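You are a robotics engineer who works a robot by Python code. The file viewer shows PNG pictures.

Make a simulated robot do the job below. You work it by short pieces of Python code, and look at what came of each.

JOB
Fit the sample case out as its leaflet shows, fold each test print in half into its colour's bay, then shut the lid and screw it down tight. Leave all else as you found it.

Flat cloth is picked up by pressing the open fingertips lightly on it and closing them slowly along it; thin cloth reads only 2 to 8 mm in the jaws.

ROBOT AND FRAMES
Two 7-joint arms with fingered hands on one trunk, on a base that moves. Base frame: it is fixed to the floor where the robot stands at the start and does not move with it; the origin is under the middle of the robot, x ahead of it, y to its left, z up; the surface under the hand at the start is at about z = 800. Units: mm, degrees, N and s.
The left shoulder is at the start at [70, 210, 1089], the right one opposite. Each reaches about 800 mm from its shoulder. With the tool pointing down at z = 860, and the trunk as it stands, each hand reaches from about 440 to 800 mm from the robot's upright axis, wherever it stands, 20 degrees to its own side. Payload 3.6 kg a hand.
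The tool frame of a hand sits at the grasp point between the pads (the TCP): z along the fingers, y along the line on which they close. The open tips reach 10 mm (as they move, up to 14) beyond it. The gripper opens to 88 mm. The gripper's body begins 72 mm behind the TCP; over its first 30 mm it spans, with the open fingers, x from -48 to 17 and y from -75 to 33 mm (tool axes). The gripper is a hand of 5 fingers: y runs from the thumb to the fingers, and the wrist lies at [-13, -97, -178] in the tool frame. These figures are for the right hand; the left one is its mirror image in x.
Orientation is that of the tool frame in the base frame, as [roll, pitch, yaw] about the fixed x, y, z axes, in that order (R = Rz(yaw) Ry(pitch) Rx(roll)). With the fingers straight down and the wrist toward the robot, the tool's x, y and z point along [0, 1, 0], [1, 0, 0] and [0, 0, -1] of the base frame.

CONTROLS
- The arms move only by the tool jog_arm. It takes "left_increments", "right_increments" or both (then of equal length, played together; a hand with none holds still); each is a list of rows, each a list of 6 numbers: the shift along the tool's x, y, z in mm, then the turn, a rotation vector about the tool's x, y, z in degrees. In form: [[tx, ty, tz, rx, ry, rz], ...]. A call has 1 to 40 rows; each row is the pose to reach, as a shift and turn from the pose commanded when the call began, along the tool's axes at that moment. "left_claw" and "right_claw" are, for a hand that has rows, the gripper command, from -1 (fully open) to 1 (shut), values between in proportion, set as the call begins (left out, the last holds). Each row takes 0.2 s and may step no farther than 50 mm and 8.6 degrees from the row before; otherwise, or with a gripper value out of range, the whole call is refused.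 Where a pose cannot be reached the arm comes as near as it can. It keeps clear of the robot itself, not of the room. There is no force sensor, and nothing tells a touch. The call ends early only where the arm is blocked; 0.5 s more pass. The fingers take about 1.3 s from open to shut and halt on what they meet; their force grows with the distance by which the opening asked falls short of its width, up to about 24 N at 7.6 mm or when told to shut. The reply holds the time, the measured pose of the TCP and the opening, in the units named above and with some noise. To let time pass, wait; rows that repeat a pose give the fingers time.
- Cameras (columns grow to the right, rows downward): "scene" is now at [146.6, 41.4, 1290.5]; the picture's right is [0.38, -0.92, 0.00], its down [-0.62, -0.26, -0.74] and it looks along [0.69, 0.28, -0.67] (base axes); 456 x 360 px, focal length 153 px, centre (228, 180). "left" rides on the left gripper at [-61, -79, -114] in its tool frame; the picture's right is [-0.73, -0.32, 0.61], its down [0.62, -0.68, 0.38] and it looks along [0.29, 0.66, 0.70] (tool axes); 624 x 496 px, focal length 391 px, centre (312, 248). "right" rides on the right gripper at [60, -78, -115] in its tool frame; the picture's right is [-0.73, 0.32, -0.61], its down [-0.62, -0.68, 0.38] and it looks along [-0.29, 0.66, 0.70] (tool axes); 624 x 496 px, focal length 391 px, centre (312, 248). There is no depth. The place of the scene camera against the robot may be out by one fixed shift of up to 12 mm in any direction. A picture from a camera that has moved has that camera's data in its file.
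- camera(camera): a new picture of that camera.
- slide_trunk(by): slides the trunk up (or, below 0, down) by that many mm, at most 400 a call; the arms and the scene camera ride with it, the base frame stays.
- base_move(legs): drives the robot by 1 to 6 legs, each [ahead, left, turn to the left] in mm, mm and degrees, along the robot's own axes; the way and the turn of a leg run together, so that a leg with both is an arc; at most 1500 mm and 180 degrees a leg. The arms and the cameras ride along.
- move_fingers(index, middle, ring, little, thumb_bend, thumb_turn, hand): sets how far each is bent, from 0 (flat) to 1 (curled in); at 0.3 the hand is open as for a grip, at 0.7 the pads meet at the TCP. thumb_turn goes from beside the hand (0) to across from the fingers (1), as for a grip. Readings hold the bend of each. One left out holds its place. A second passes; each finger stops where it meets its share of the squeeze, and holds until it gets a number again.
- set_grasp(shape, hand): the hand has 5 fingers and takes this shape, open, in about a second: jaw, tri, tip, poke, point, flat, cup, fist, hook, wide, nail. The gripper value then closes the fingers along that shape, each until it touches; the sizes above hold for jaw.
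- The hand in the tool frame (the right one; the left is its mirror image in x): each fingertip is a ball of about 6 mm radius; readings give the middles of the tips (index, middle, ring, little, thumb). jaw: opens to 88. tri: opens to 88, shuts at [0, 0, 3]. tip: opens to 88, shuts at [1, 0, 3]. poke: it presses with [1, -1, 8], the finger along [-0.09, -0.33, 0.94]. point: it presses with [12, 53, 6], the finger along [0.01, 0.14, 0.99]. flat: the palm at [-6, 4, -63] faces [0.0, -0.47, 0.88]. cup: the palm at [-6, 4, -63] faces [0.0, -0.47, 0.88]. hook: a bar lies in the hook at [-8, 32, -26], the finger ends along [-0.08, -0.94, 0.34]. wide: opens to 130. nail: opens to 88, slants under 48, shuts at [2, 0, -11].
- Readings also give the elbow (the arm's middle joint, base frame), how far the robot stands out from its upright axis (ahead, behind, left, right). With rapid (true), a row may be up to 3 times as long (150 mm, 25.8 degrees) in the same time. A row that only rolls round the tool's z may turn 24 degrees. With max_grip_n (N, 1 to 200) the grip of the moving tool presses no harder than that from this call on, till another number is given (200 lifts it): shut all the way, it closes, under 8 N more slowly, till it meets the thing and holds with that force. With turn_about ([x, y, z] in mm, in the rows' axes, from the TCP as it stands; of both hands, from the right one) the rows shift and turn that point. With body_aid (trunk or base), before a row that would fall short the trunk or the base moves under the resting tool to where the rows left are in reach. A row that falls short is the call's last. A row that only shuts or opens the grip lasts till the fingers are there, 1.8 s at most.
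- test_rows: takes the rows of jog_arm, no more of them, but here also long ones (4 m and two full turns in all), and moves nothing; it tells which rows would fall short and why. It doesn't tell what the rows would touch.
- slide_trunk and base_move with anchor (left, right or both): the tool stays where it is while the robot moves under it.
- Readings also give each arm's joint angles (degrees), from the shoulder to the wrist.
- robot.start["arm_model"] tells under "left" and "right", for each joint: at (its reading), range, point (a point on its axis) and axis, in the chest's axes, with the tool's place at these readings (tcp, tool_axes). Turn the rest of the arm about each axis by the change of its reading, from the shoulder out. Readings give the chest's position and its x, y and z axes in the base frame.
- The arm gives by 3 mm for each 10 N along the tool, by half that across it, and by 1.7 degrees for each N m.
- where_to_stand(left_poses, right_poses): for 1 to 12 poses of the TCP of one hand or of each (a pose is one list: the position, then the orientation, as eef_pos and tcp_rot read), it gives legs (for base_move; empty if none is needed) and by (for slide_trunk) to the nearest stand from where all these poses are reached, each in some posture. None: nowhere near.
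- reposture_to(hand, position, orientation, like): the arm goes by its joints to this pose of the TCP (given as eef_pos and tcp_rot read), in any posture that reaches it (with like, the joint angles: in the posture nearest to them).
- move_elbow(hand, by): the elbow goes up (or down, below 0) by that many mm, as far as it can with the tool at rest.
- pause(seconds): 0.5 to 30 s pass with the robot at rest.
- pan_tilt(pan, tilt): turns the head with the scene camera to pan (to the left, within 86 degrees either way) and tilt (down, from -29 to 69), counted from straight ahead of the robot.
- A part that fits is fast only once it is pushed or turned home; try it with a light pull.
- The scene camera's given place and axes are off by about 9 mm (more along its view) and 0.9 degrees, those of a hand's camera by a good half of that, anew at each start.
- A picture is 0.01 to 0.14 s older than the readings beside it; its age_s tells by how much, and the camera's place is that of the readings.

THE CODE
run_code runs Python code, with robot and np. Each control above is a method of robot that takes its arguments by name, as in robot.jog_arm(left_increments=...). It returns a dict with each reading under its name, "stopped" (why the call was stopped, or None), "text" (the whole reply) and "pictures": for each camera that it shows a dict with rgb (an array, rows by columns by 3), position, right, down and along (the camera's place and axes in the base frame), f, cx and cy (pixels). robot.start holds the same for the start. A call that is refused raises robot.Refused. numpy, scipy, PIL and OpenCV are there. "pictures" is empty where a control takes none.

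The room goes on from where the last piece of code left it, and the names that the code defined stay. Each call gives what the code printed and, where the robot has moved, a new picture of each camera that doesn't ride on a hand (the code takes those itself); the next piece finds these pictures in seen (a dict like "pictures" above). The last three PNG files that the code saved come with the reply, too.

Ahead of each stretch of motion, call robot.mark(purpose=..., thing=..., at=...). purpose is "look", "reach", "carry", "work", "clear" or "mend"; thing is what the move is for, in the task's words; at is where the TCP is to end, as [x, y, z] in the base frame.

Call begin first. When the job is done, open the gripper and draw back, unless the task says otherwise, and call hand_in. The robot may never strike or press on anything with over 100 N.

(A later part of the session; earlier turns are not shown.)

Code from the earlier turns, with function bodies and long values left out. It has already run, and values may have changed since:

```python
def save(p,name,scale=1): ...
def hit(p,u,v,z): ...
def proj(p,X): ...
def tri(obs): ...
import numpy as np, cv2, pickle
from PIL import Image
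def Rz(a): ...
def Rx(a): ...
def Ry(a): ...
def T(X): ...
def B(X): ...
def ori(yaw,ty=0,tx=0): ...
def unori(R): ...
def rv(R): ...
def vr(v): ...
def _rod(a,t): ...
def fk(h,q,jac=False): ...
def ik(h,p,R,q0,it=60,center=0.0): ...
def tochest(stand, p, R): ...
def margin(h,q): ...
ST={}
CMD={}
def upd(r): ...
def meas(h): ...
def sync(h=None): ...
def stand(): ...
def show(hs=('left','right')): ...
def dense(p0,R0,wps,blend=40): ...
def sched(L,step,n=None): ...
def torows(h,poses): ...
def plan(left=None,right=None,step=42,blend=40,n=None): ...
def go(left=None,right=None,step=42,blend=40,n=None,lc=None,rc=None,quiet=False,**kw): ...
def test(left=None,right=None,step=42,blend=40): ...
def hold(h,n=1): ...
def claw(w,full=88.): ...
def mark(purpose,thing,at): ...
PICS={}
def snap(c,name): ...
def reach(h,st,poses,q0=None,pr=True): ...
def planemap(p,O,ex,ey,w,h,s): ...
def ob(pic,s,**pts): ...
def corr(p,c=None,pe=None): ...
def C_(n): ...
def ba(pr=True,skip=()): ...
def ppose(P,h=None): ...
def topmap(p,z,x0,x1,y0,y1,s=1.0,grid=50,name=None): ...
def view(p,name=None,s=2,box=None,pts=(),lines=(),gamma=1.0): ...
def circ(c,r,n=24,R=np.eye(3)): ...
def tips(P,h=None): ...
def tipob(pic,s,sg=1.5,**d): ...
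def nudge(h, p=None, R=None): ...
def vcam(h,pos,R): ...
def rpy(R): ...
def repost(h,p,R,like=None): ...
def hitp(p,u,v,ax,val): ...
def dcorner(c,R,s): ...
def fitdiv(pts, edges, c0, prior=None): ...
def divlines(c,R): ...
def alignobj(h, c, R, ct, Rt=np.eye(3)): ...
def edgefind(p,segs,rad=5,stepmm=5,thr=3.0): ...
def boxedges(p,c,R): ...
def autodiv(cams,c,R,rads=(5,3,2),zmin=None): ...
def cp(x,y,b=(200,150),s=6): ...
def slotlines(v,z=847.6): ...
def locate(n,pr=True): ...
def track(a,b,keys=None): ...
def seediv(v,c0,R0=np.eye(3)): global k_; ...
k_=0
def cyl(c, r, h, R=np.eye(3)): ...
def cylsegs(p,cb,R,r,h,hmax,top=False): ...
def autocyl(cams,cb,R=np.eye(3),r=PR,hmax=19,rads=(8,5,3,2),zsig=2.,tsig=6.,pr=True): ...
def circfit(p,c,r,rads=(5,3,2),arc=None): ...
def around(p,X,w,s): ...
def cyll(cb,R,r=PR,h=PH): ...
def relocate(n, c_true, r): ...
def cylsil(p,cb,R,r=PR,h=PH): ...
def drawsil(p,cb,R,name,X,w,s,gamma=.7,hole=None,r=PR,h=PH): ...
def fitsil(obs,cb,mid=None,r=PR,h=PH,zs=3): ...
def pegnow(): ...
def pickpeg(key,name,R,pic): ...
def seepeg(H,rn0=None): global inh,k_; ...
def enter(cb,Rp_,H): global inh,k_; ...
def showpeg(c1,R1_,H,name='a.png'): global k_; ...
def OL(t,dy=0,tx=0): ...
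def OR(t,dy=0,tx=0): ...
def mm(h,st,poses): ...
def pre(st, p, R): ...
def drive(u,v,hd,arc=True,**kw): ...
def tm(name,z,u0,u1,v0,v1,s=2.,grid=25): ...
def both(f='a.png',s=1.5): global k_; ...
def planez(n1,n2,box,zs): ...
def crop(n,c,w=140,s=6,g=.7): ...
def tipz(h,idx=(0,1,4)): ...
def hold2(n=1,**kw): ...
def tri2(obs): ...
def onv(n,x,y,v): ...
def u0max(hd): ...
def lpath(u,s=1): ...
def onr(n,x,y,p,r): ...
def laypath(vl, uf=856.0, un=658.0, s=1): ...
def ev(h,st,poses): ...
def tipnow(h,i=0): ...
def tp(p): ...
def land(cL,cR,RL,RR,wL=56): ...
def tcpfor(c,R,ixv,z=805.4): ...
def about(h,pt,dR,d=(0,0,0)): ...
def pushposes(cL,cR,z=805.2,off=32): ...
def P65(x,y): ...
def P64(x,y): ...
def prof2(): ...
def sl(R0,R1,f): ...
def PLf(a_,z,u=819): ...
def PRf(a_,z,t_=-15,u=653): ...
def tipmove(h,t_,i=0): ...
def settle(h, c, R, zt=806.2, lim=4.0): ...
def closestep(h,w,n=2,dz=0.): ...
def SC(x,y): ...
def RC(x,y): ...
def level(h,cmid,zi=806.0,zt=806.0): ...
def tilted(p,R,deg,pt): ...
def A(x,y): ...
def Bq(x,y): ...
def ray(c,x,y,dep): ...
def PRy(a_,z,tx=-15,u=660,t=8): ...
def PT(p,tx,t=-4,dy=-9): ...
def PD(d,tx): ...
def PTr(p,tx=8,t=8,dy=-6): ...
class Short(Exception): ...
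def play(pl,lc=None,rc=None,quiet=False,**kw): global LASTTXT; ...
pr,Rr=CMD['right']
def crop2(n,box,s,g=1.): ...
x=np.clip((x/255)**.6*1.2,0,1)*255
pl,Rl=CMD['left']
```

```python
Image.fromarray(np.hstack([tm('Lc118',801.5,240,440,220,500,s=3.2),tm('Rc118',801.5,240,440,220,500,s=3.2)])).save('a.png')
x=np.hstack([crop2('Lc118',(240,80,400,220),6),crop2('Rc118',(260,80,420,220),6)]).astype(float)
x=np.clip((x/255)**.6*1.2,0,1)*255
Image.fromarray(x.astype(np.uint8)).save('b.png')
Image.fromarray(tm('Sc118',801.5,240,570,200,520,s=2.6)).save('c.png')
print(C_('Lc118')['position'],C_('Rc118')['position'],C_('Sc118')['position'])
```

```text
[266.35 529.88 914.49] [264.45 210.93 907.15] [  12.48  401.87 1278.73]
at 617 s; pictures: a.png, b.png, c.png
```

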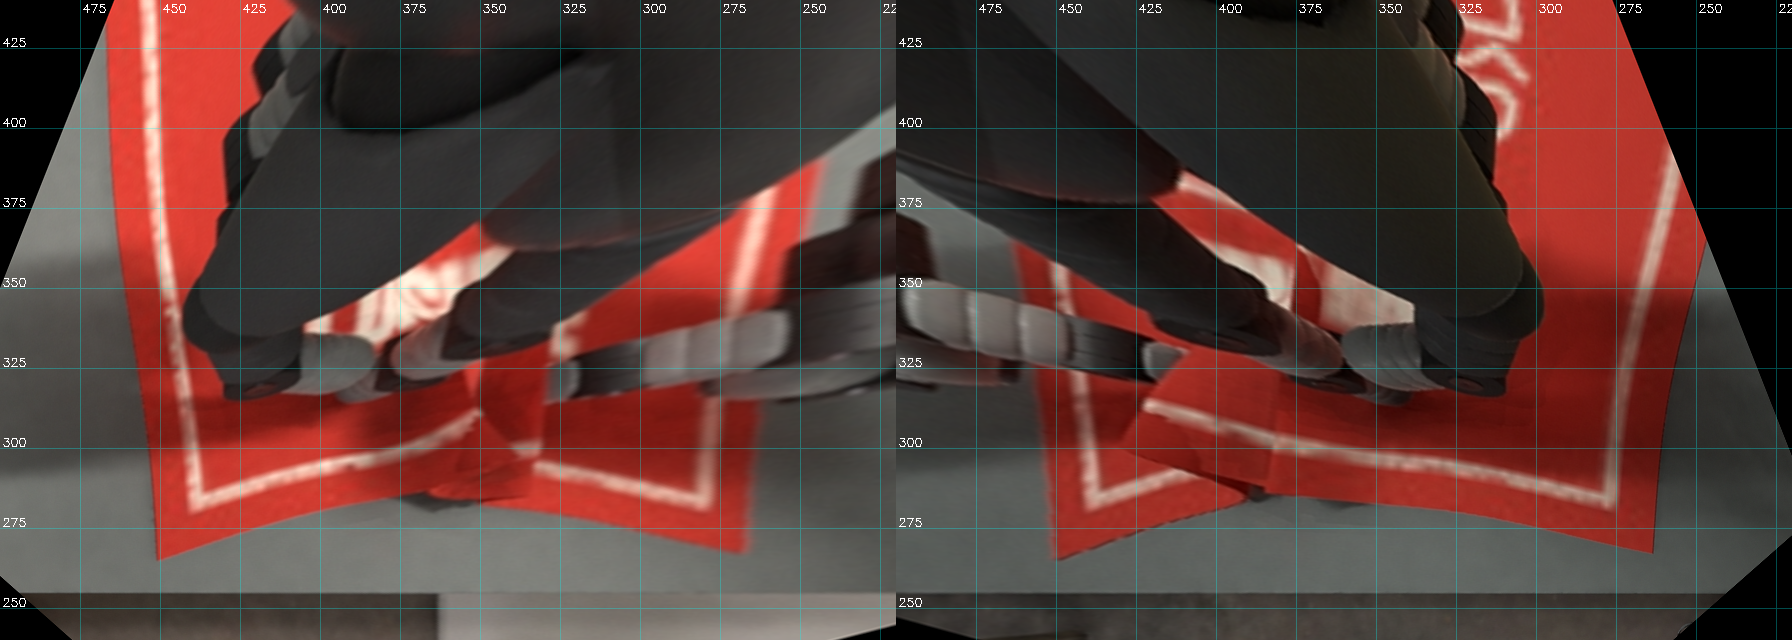

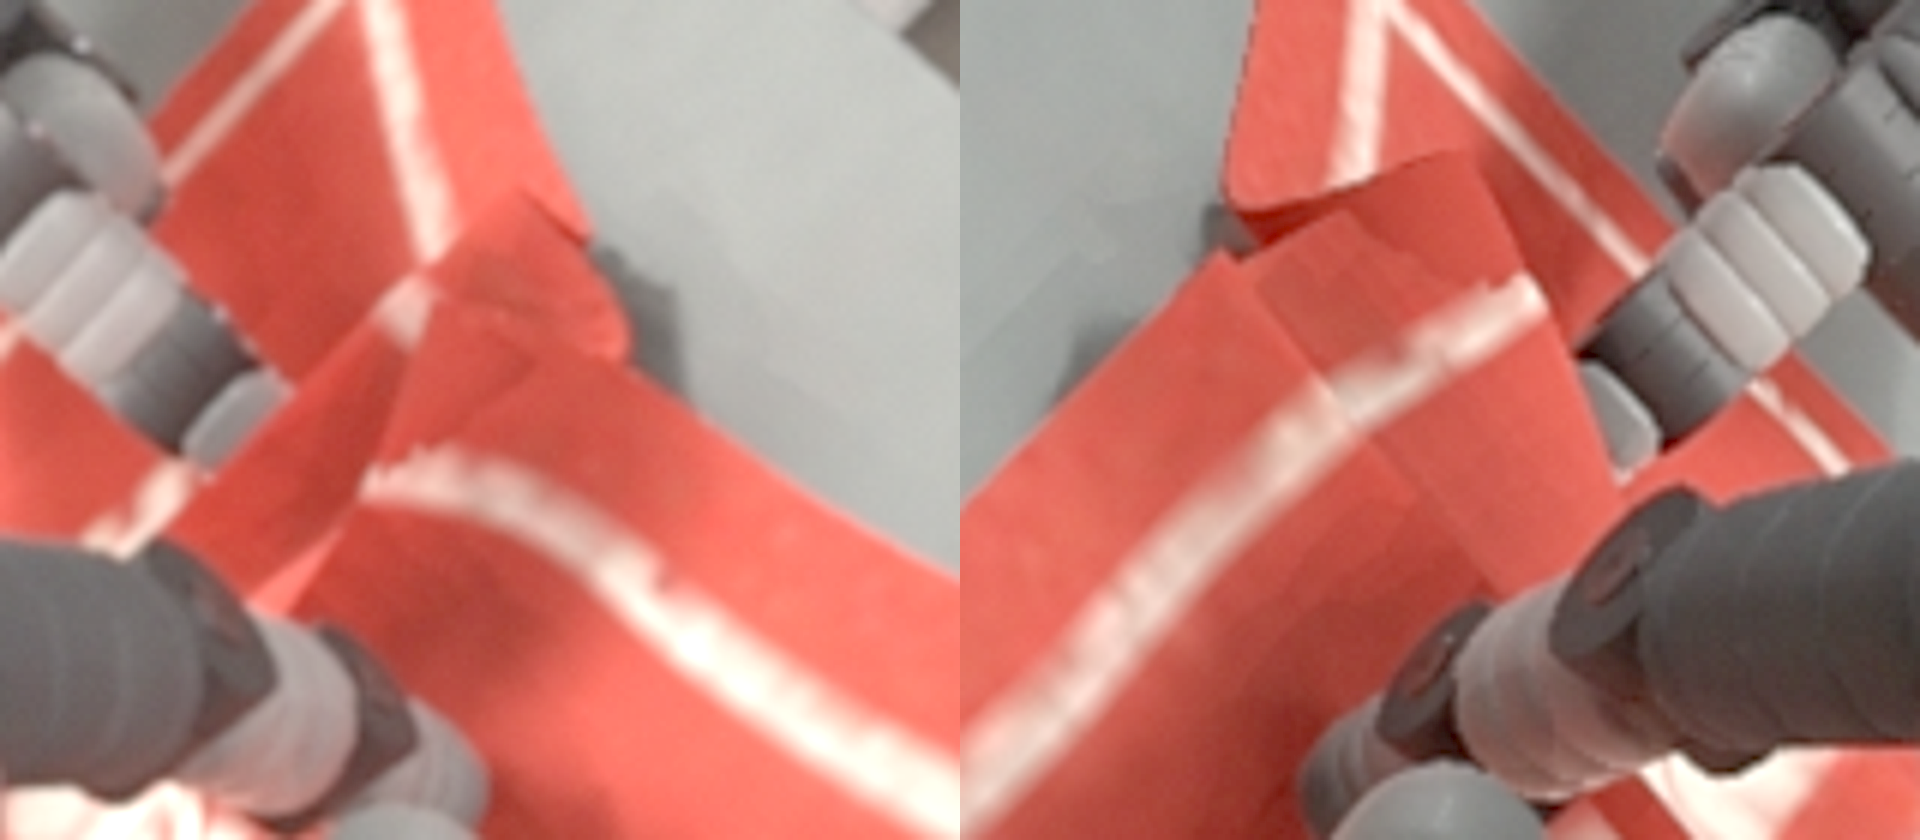

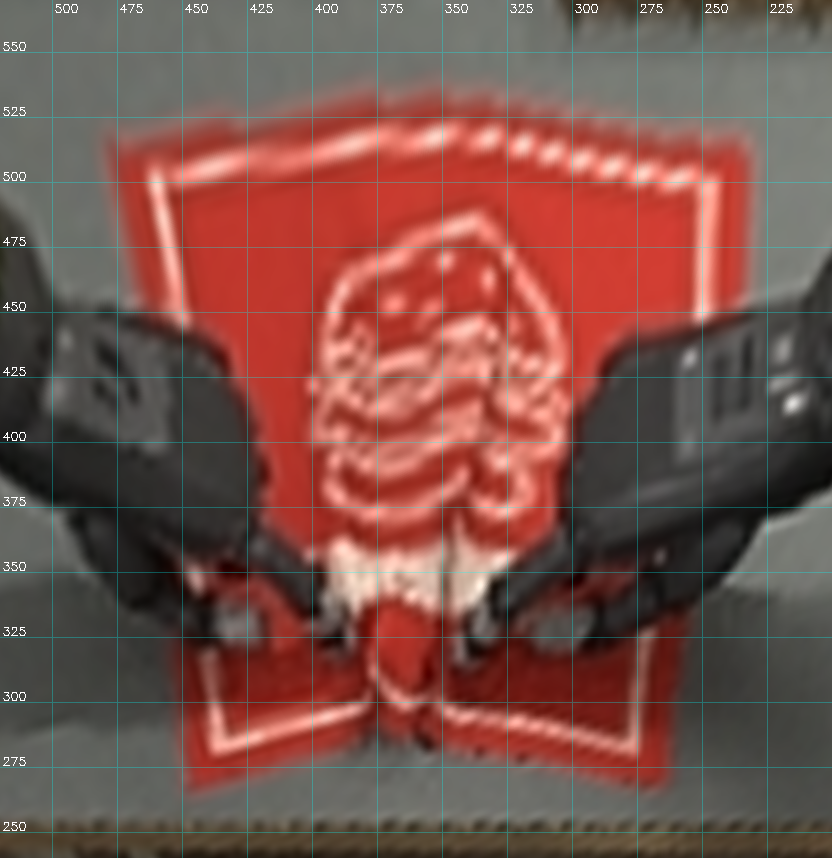

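```python
pl,Rl=CMD['left']
play({'left':[(pl+[0,k,0.5],Rl) for k in (4,8,11,13)]},quiet=True)
print(tipz('left',(0,)),tipz('right',(0,)))
both('c.png',1.)
Image.fromarray(np.hstack([tm('Lc%d'%k_,801.5,240,440,220,500,s=3.2),tm('Rc%d'%k_,801.5,240,440,220,500,s=3.2)])).save('a.png')
Image.fromarray(tm('Sc%d'%k_,801.5,240,570,200,520,s=2.6)).save('b.png')
```

```text
[[318.9, 403.4, 805.8]] [[316.3, 339.9, 804.9]]
pics 119
at 619 s; pictures: scene, c.png, a.png, b.png
```

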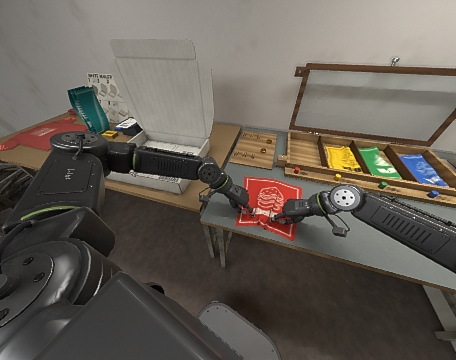

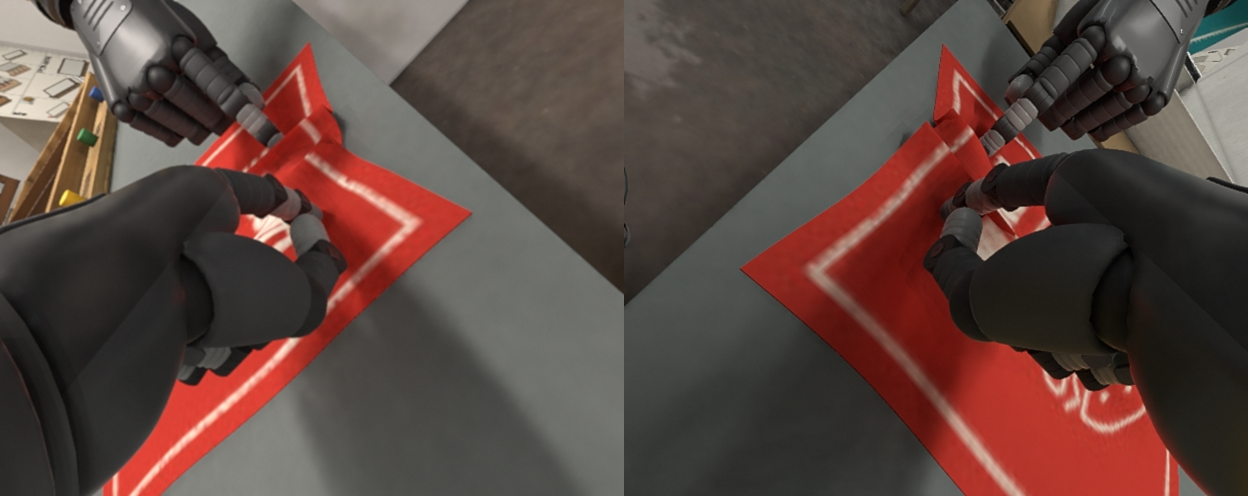

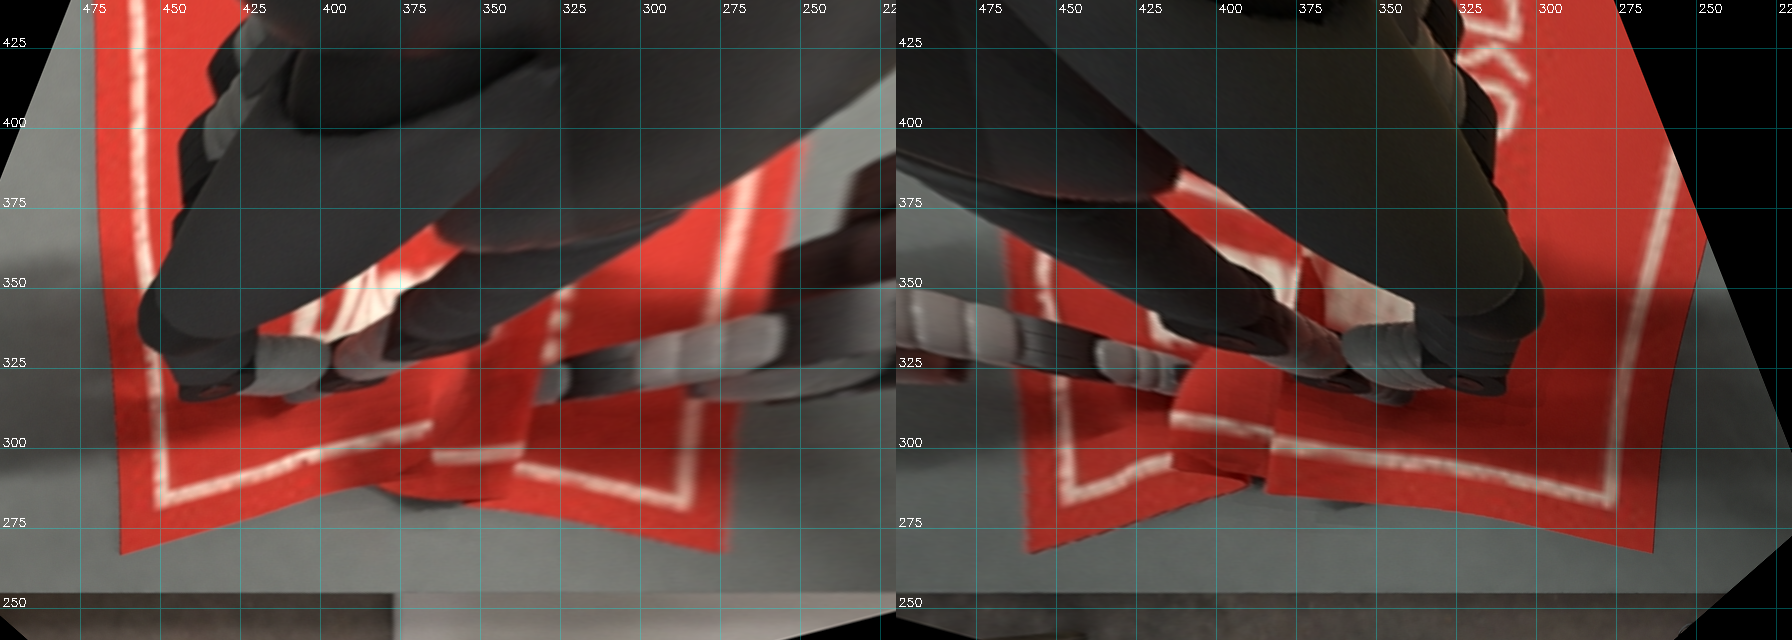

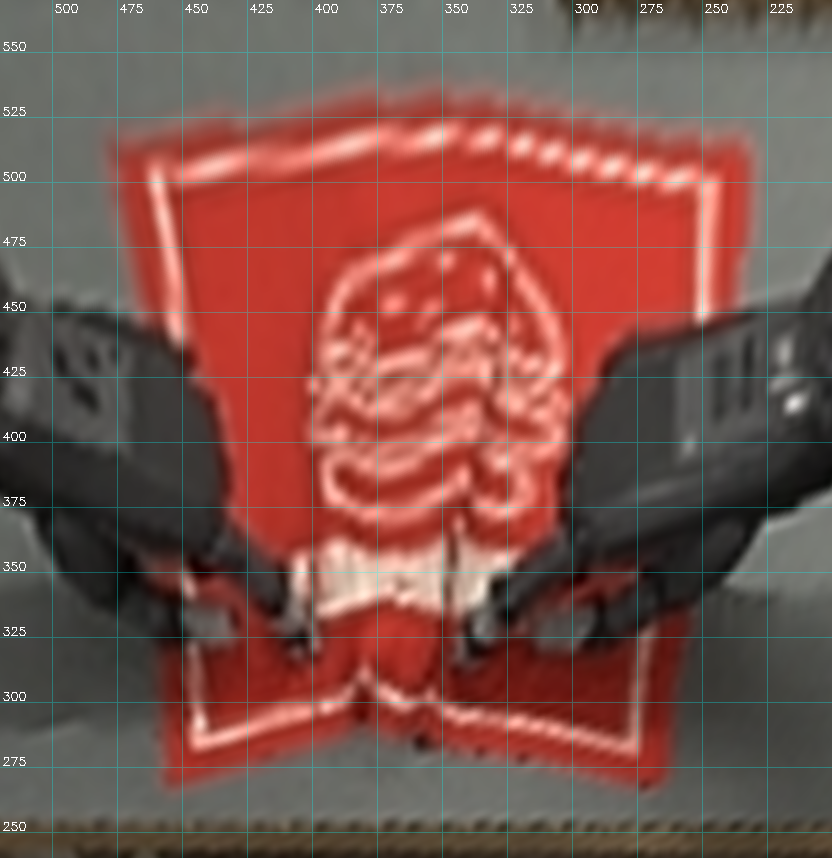

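```python
pl,Rl=CMD['left']; pr,Rr=CMD['right']
play({'right':[(pr+[0,3,0],Rr),(pr+[0,6,0],Rr)]},quiet=True)
mark('reach','red print near end',[315,372,812])
pr,Rr=CMD['right']
go(left=[(pl+[0,1,28],Rl),(np.array([400,445,865.]),OL(8,1,-1)),(np.array([485,385,880.]),OL(12,3,-1))],right=[(pr+[0,-1,28],Rr),(np.array([322,320,848.]),OR(4,0,-2)),(np.array([317,368,850.]),OR(4,0,-2))],step=32,blend=12,quiet=True)
upd(robot.set_grasp(shape='jaw',hand='right'))
w=nudge('right',[316,372,828],OR(4,0,-3))
go(right=[w],rc=claw(58),step=8,quiet=True)
print(tipz('right',(0,1,4)),ST['right_width'])
both('c.png',1.5)
Image.fromarray(np.hstack([tm('Lc%d'%k_,801.5,240,560,220,500,s=2.6),tm('Rc%d'%k_,801.5,240,560,220,500,s=2.6)])).save('a.png')
```

```text
[[311.9, 404.6, 827.8], [326.1, 405.2, 829.2], [317.3, 335.8, 824.3]] 58.8
pics 120
at 625 s; pictures: scene, c.png, a.png
```

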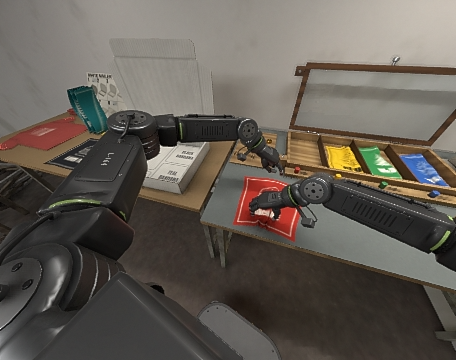

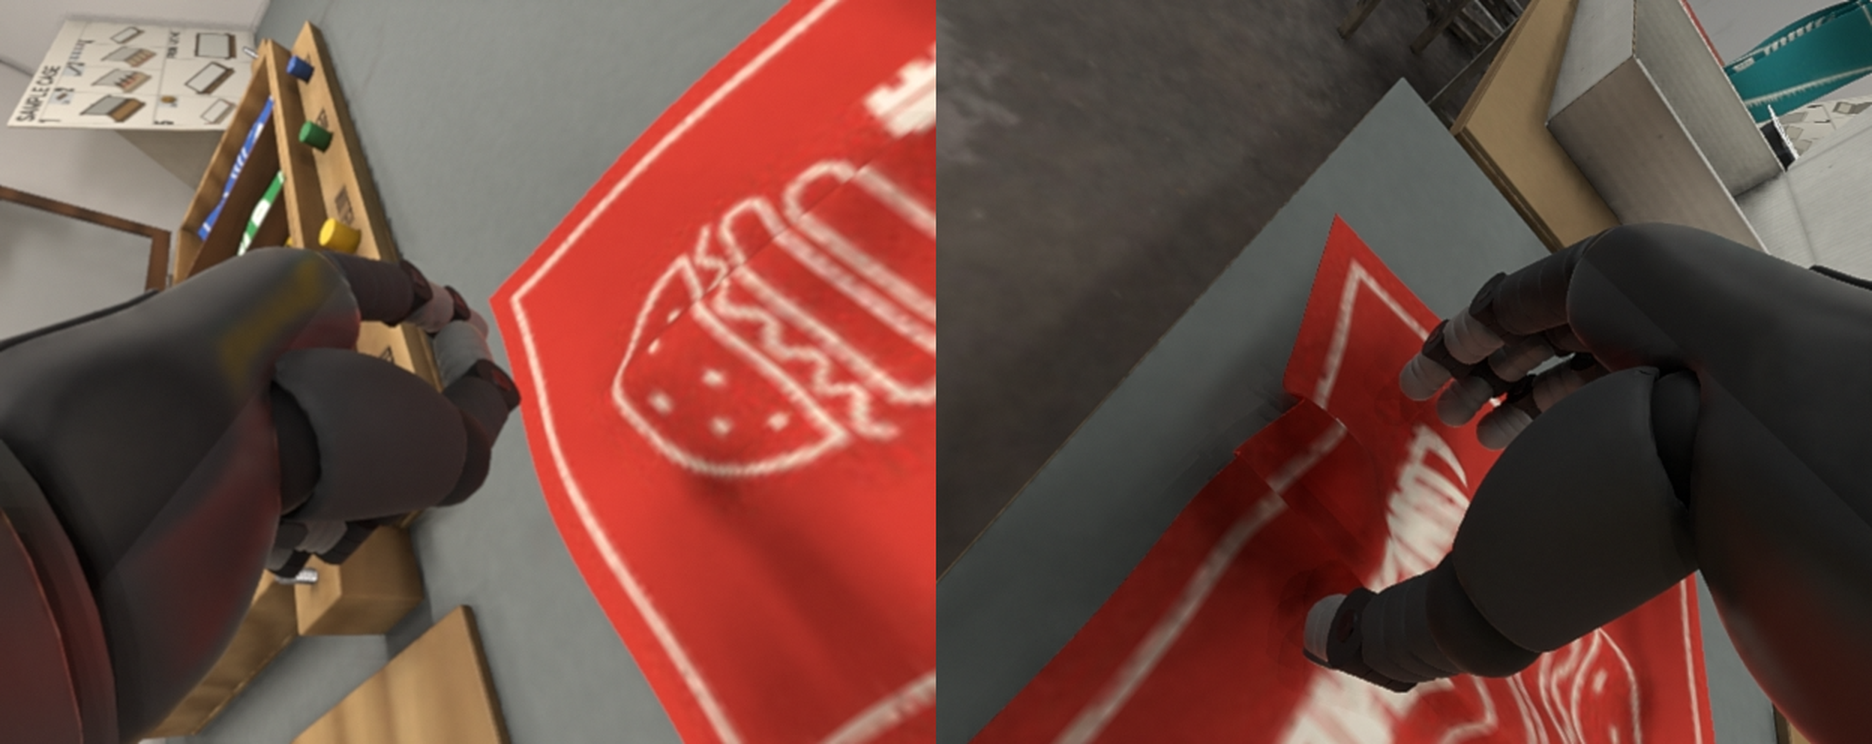

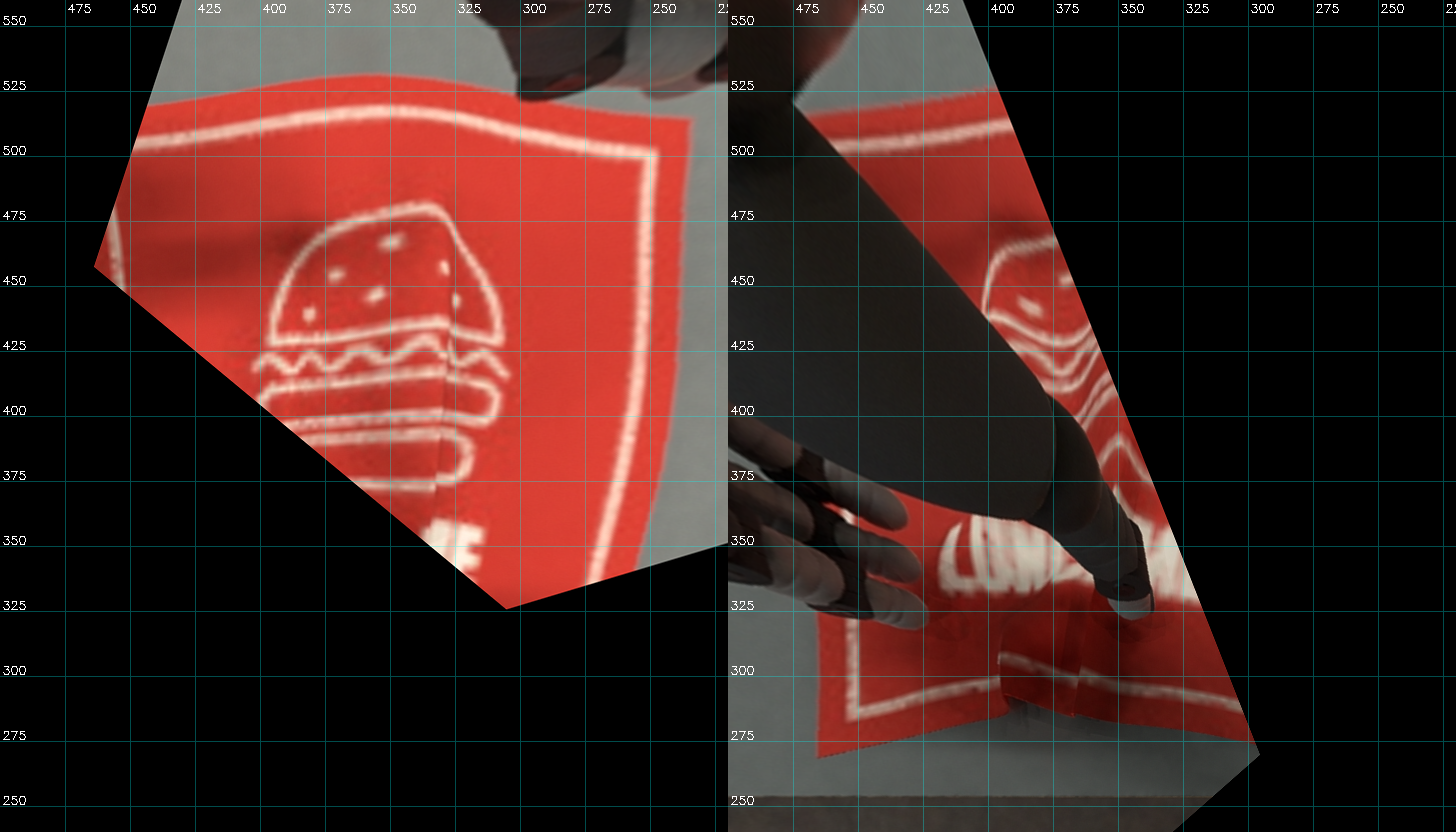

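```python
p,R=CMD['right']
play({'right':[(p+[0,0,-10],R),(p+[0,0,-16.5],R)]},quiet=True); print(np.round(meas('right')[0],1),tipz('right',(0,1,4)))
closestep('right',34,2)
closestep('right',16,2)
both('c.png',1.5)
view(C_('Rc%d'%k_),'a.png',s=5,box=(160,220,400,420),gamma=.6)
```

```text
[317.  372.4 813.1] [[312.1, 406.6, 811.4], [326.3, 407.2, 812.7], [317.0, 337.0, 808.8]]
34 [316.9 372.2 812.9] [[312.4, 394.8, 810.8], [326.2, 395.7, 810.7], [316.5, 348.7, 808.4]] 32.7
16 [316.9 372.4 813.6] [[312.0, 382.5, 811.7], [325.9, 380.3, 813.3], [315.6, 370.5, 816.0]] 12.5
pics 121
at 628 s; pictures: scene, c.png, a.png
```

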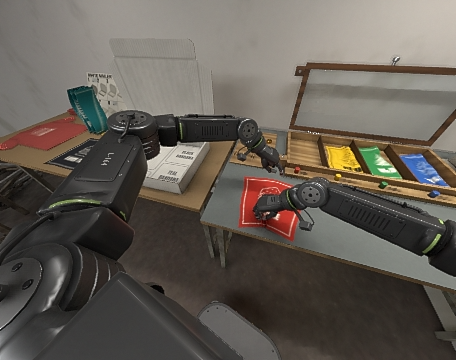

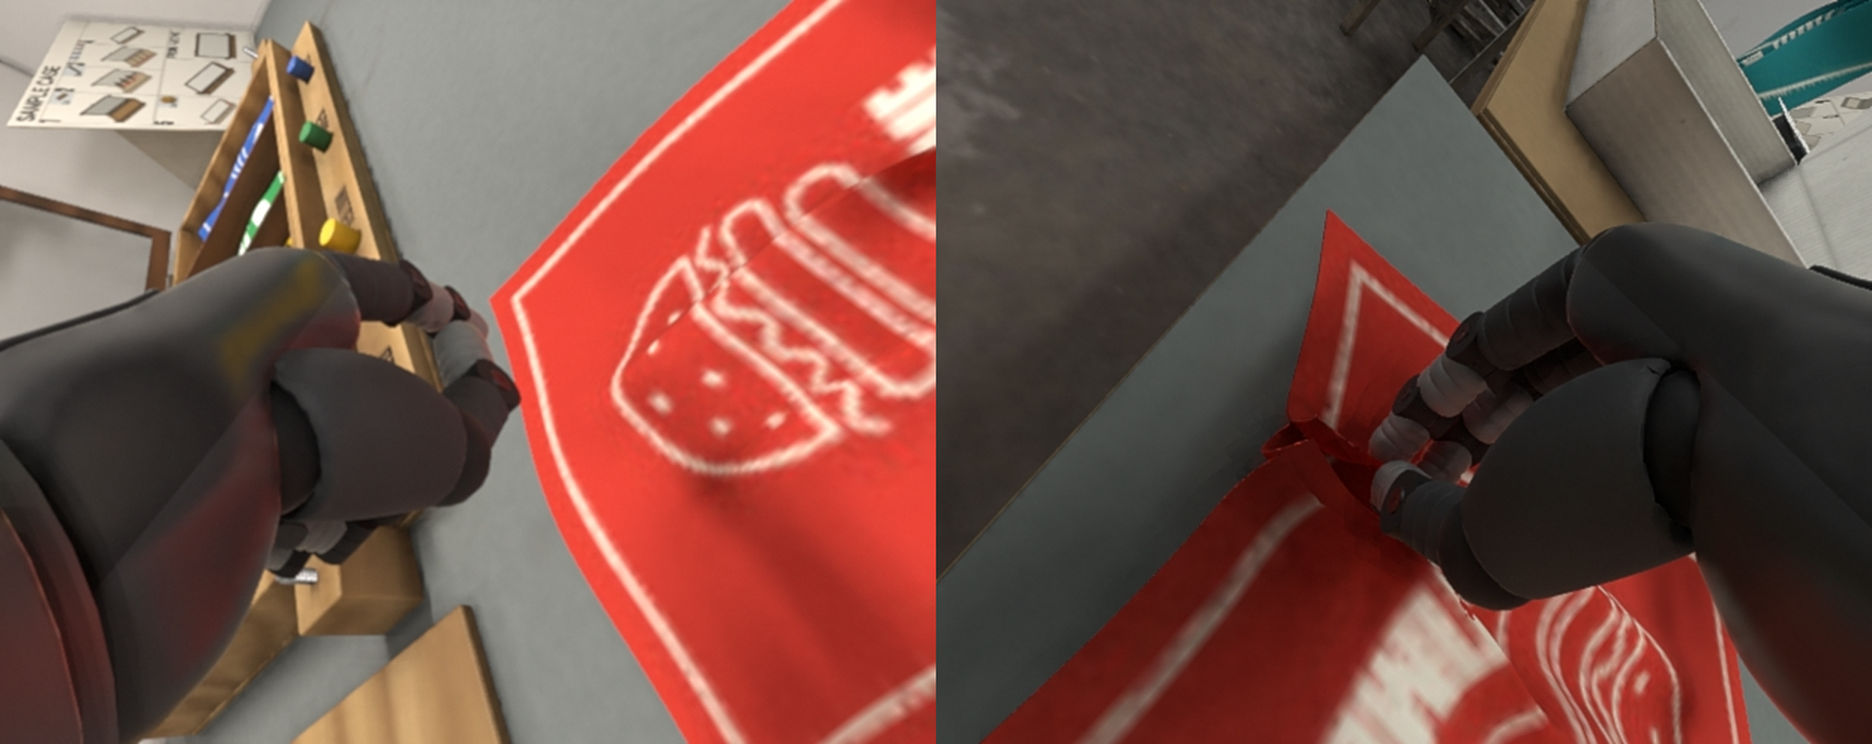

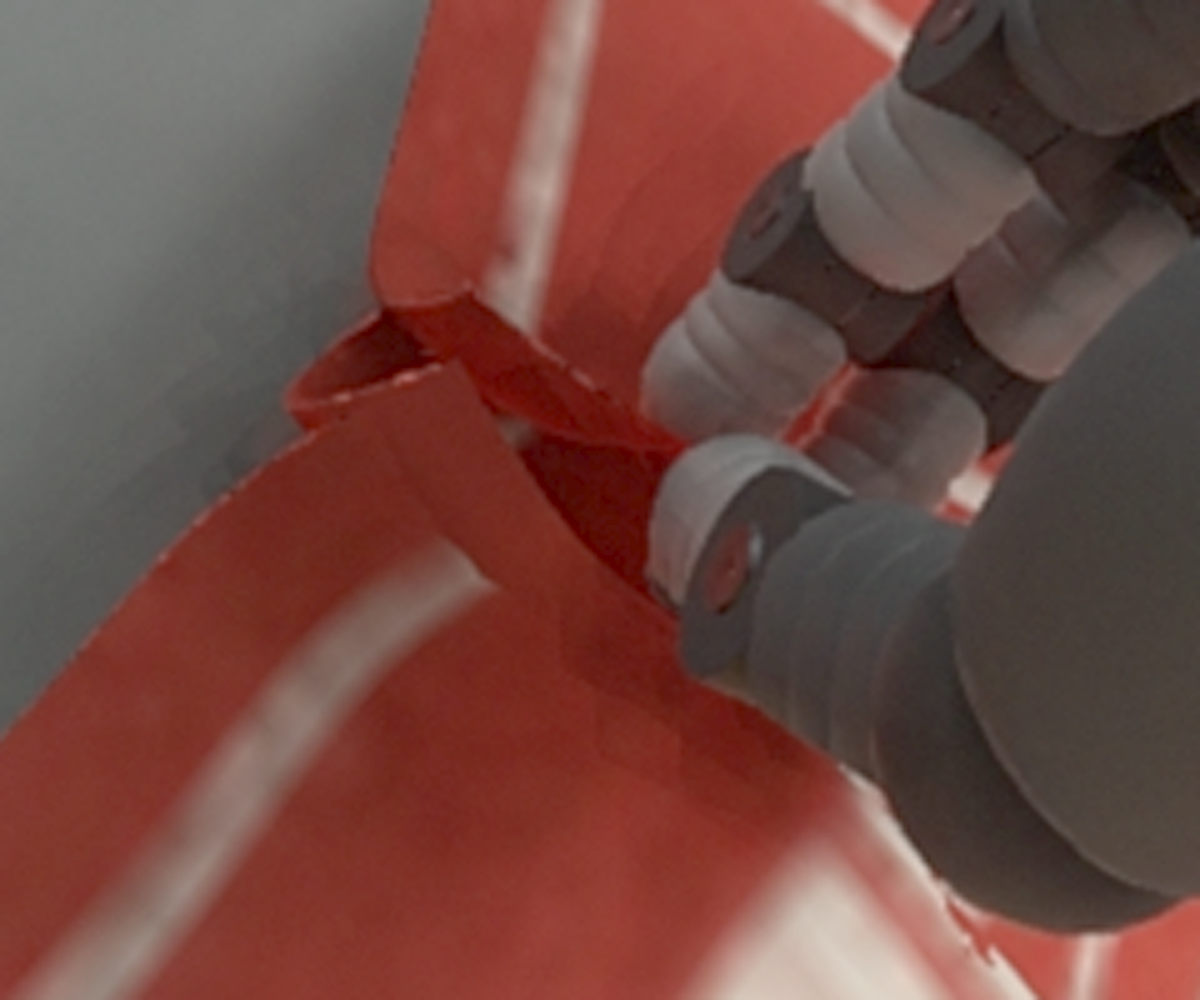

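```python
mark('mend','red print near end',[317,370,810])
p,R=CMD['right']
play({'right':[(p+[0,-1,5],R),(p+[0,-2,6],R),(p+[0,-2,4],R)]},rc=claw(50),quiet=True); print(np.round(meas('right')[0],1),tipz('right',(0,1,4)),ST['right_width'],ST['right_bend'])
both('c.png',1.5)
view(C_('Rc%d'%k_),'a.png',s=5,box=(160,220,400,460),gamma=.6)
Image.fromarray(np.hstack([tm('Rc%d'%k_,801.5,250,400,290,480,s=4),tm('Sc%d'%k_,801.5,250,400,240,480,s=4)])).save('b.png'); print(C_('Rc%d'%k_)['position'])
```

```text
[315.6 368.4 815.5] [[310.5, 399.4, 812.4], [324.5, 399.7, 815.0], [316.4, 337.0, 811.7]] 51.0 [0.47, 0.47, 0.47, 0.48, 0.47, 1.0]
pics 122
[250.39 291.24 919.66]
at 629 s; pictures: scene, c.png, a.png, b.png
```

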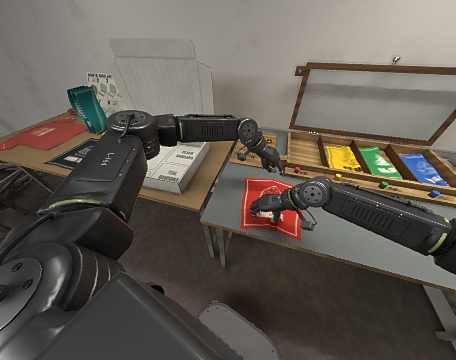

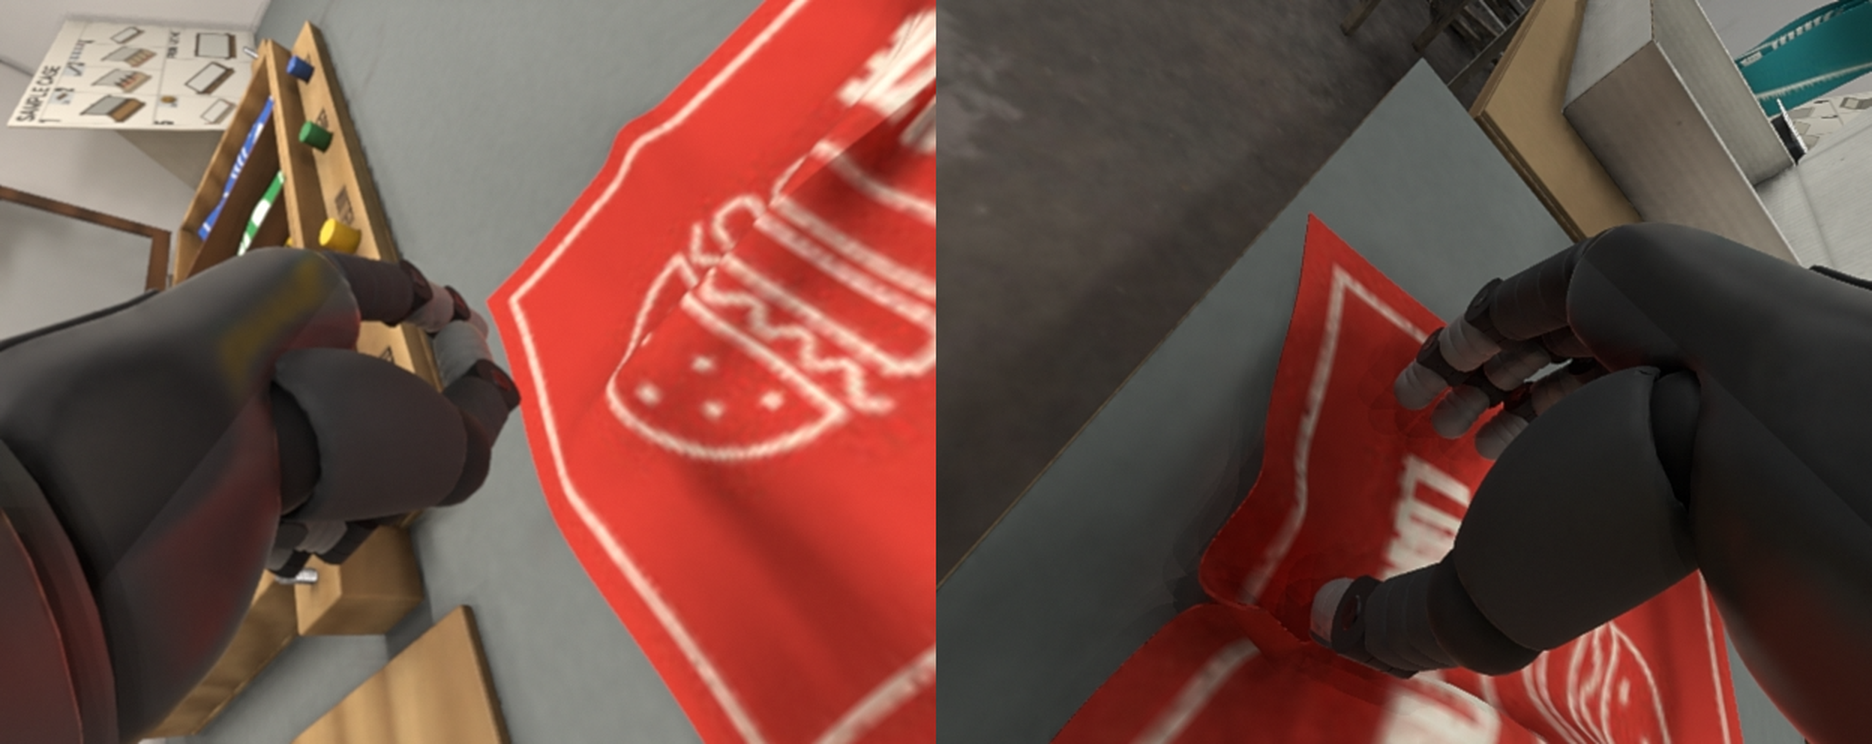

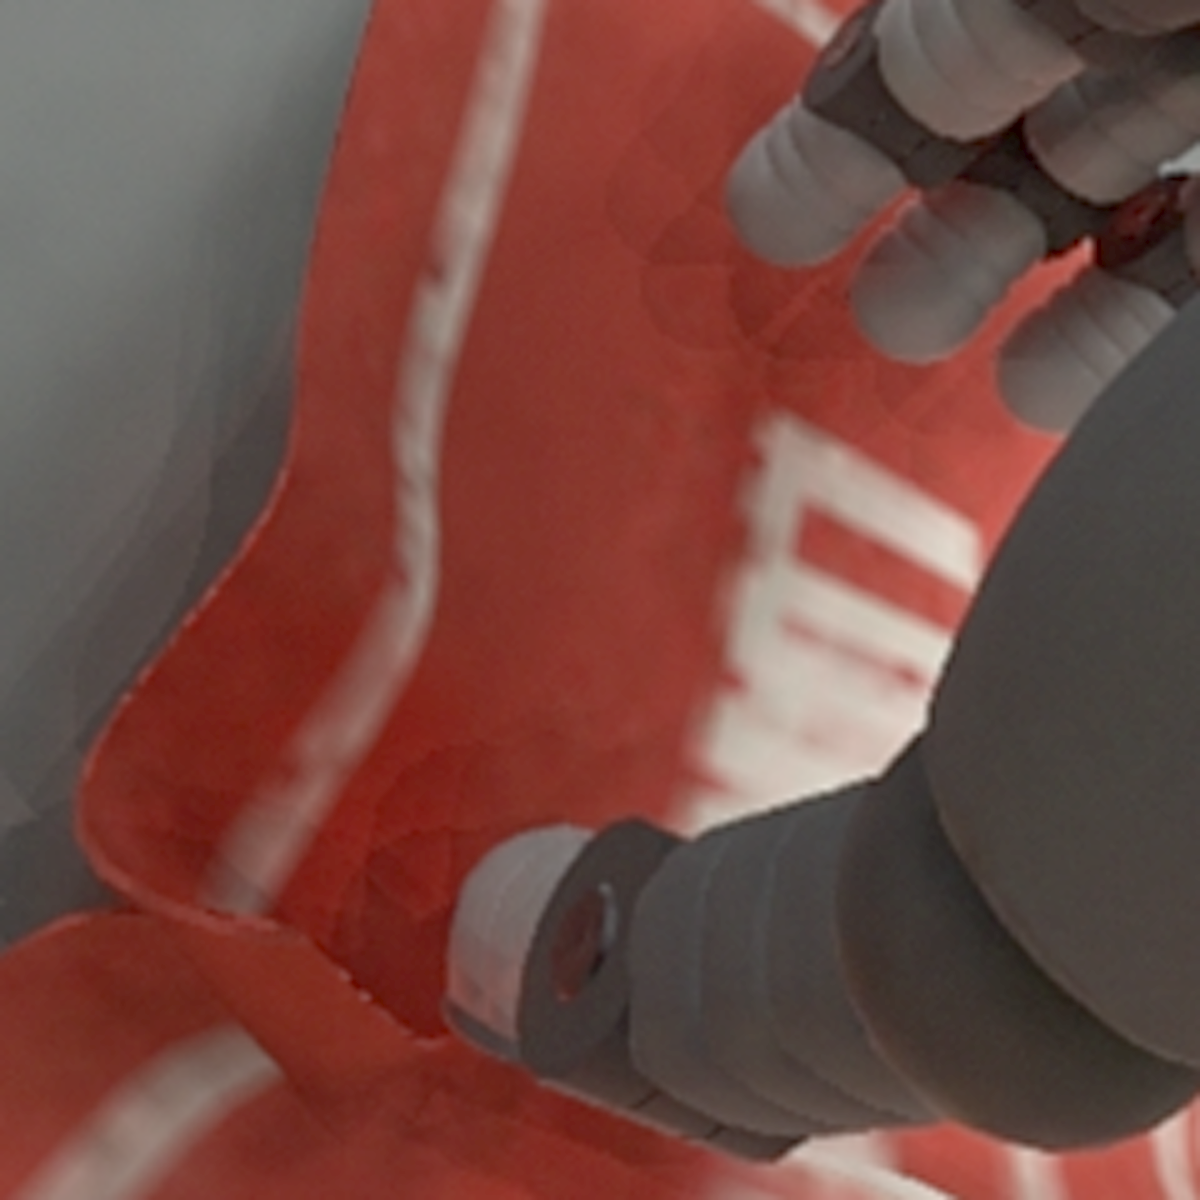

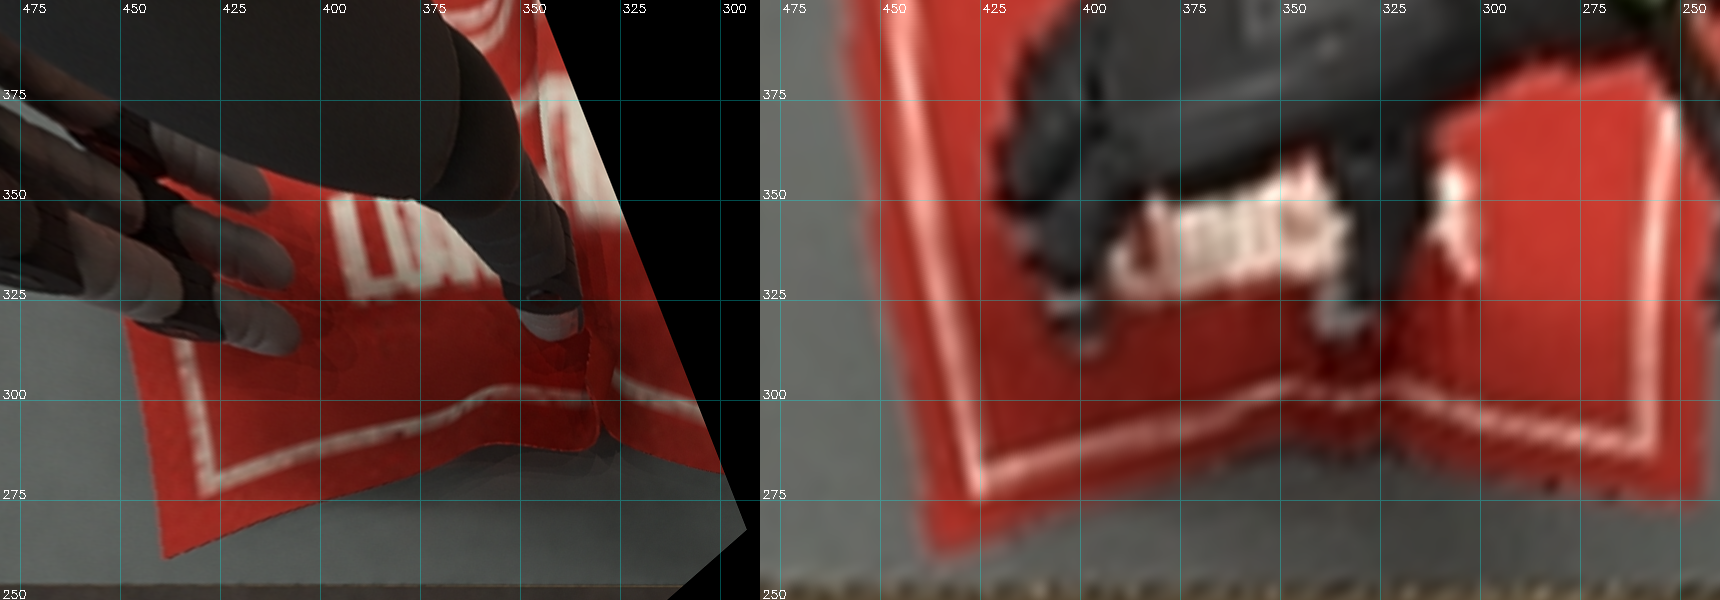

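```python
pm,Rm=meas('right'); oR=CMD['right'][0]-pm; dR=CMD['right'][1]@Rm.T
Rr=dR@OR(4,0,3)
go(right=[(np.array([316,370,836.])+oR,CMD['right'][1]),(np.array([316,338,842.])+oR,Rr),(np.array([316,334,822.])+oR,Rr)],step=14,blend=6,quiet=True)
print(np.round(meas('right')[0],1),tipz('right',(0,1,4)),ST['right_width'])
both('c.png',1.5)
view(C_('Rc%d'%k_),'a.png',s=5,box=(160,220,400,460),gamma=.6)
Image.fromarray(np.hstack([tm('Rc%d'%k_,801.5,250,400,240,480,s=4),tm('Sc%d'%k_,801.5,250,400,240,480,s=4)])).save('b.png'); print(C_('Rc%d'%k_)['position'])
```

```text
[314.6 336.  823.1] [[309.7, 366.6, 817.1], [323.8, 367.1, 819.6], [315.2, 304.4, 822.3]] 51.5
pics 123
[250.18 266.84 933.03]
at 631 s; pictures: scene, c.png, a.png, b.png
```

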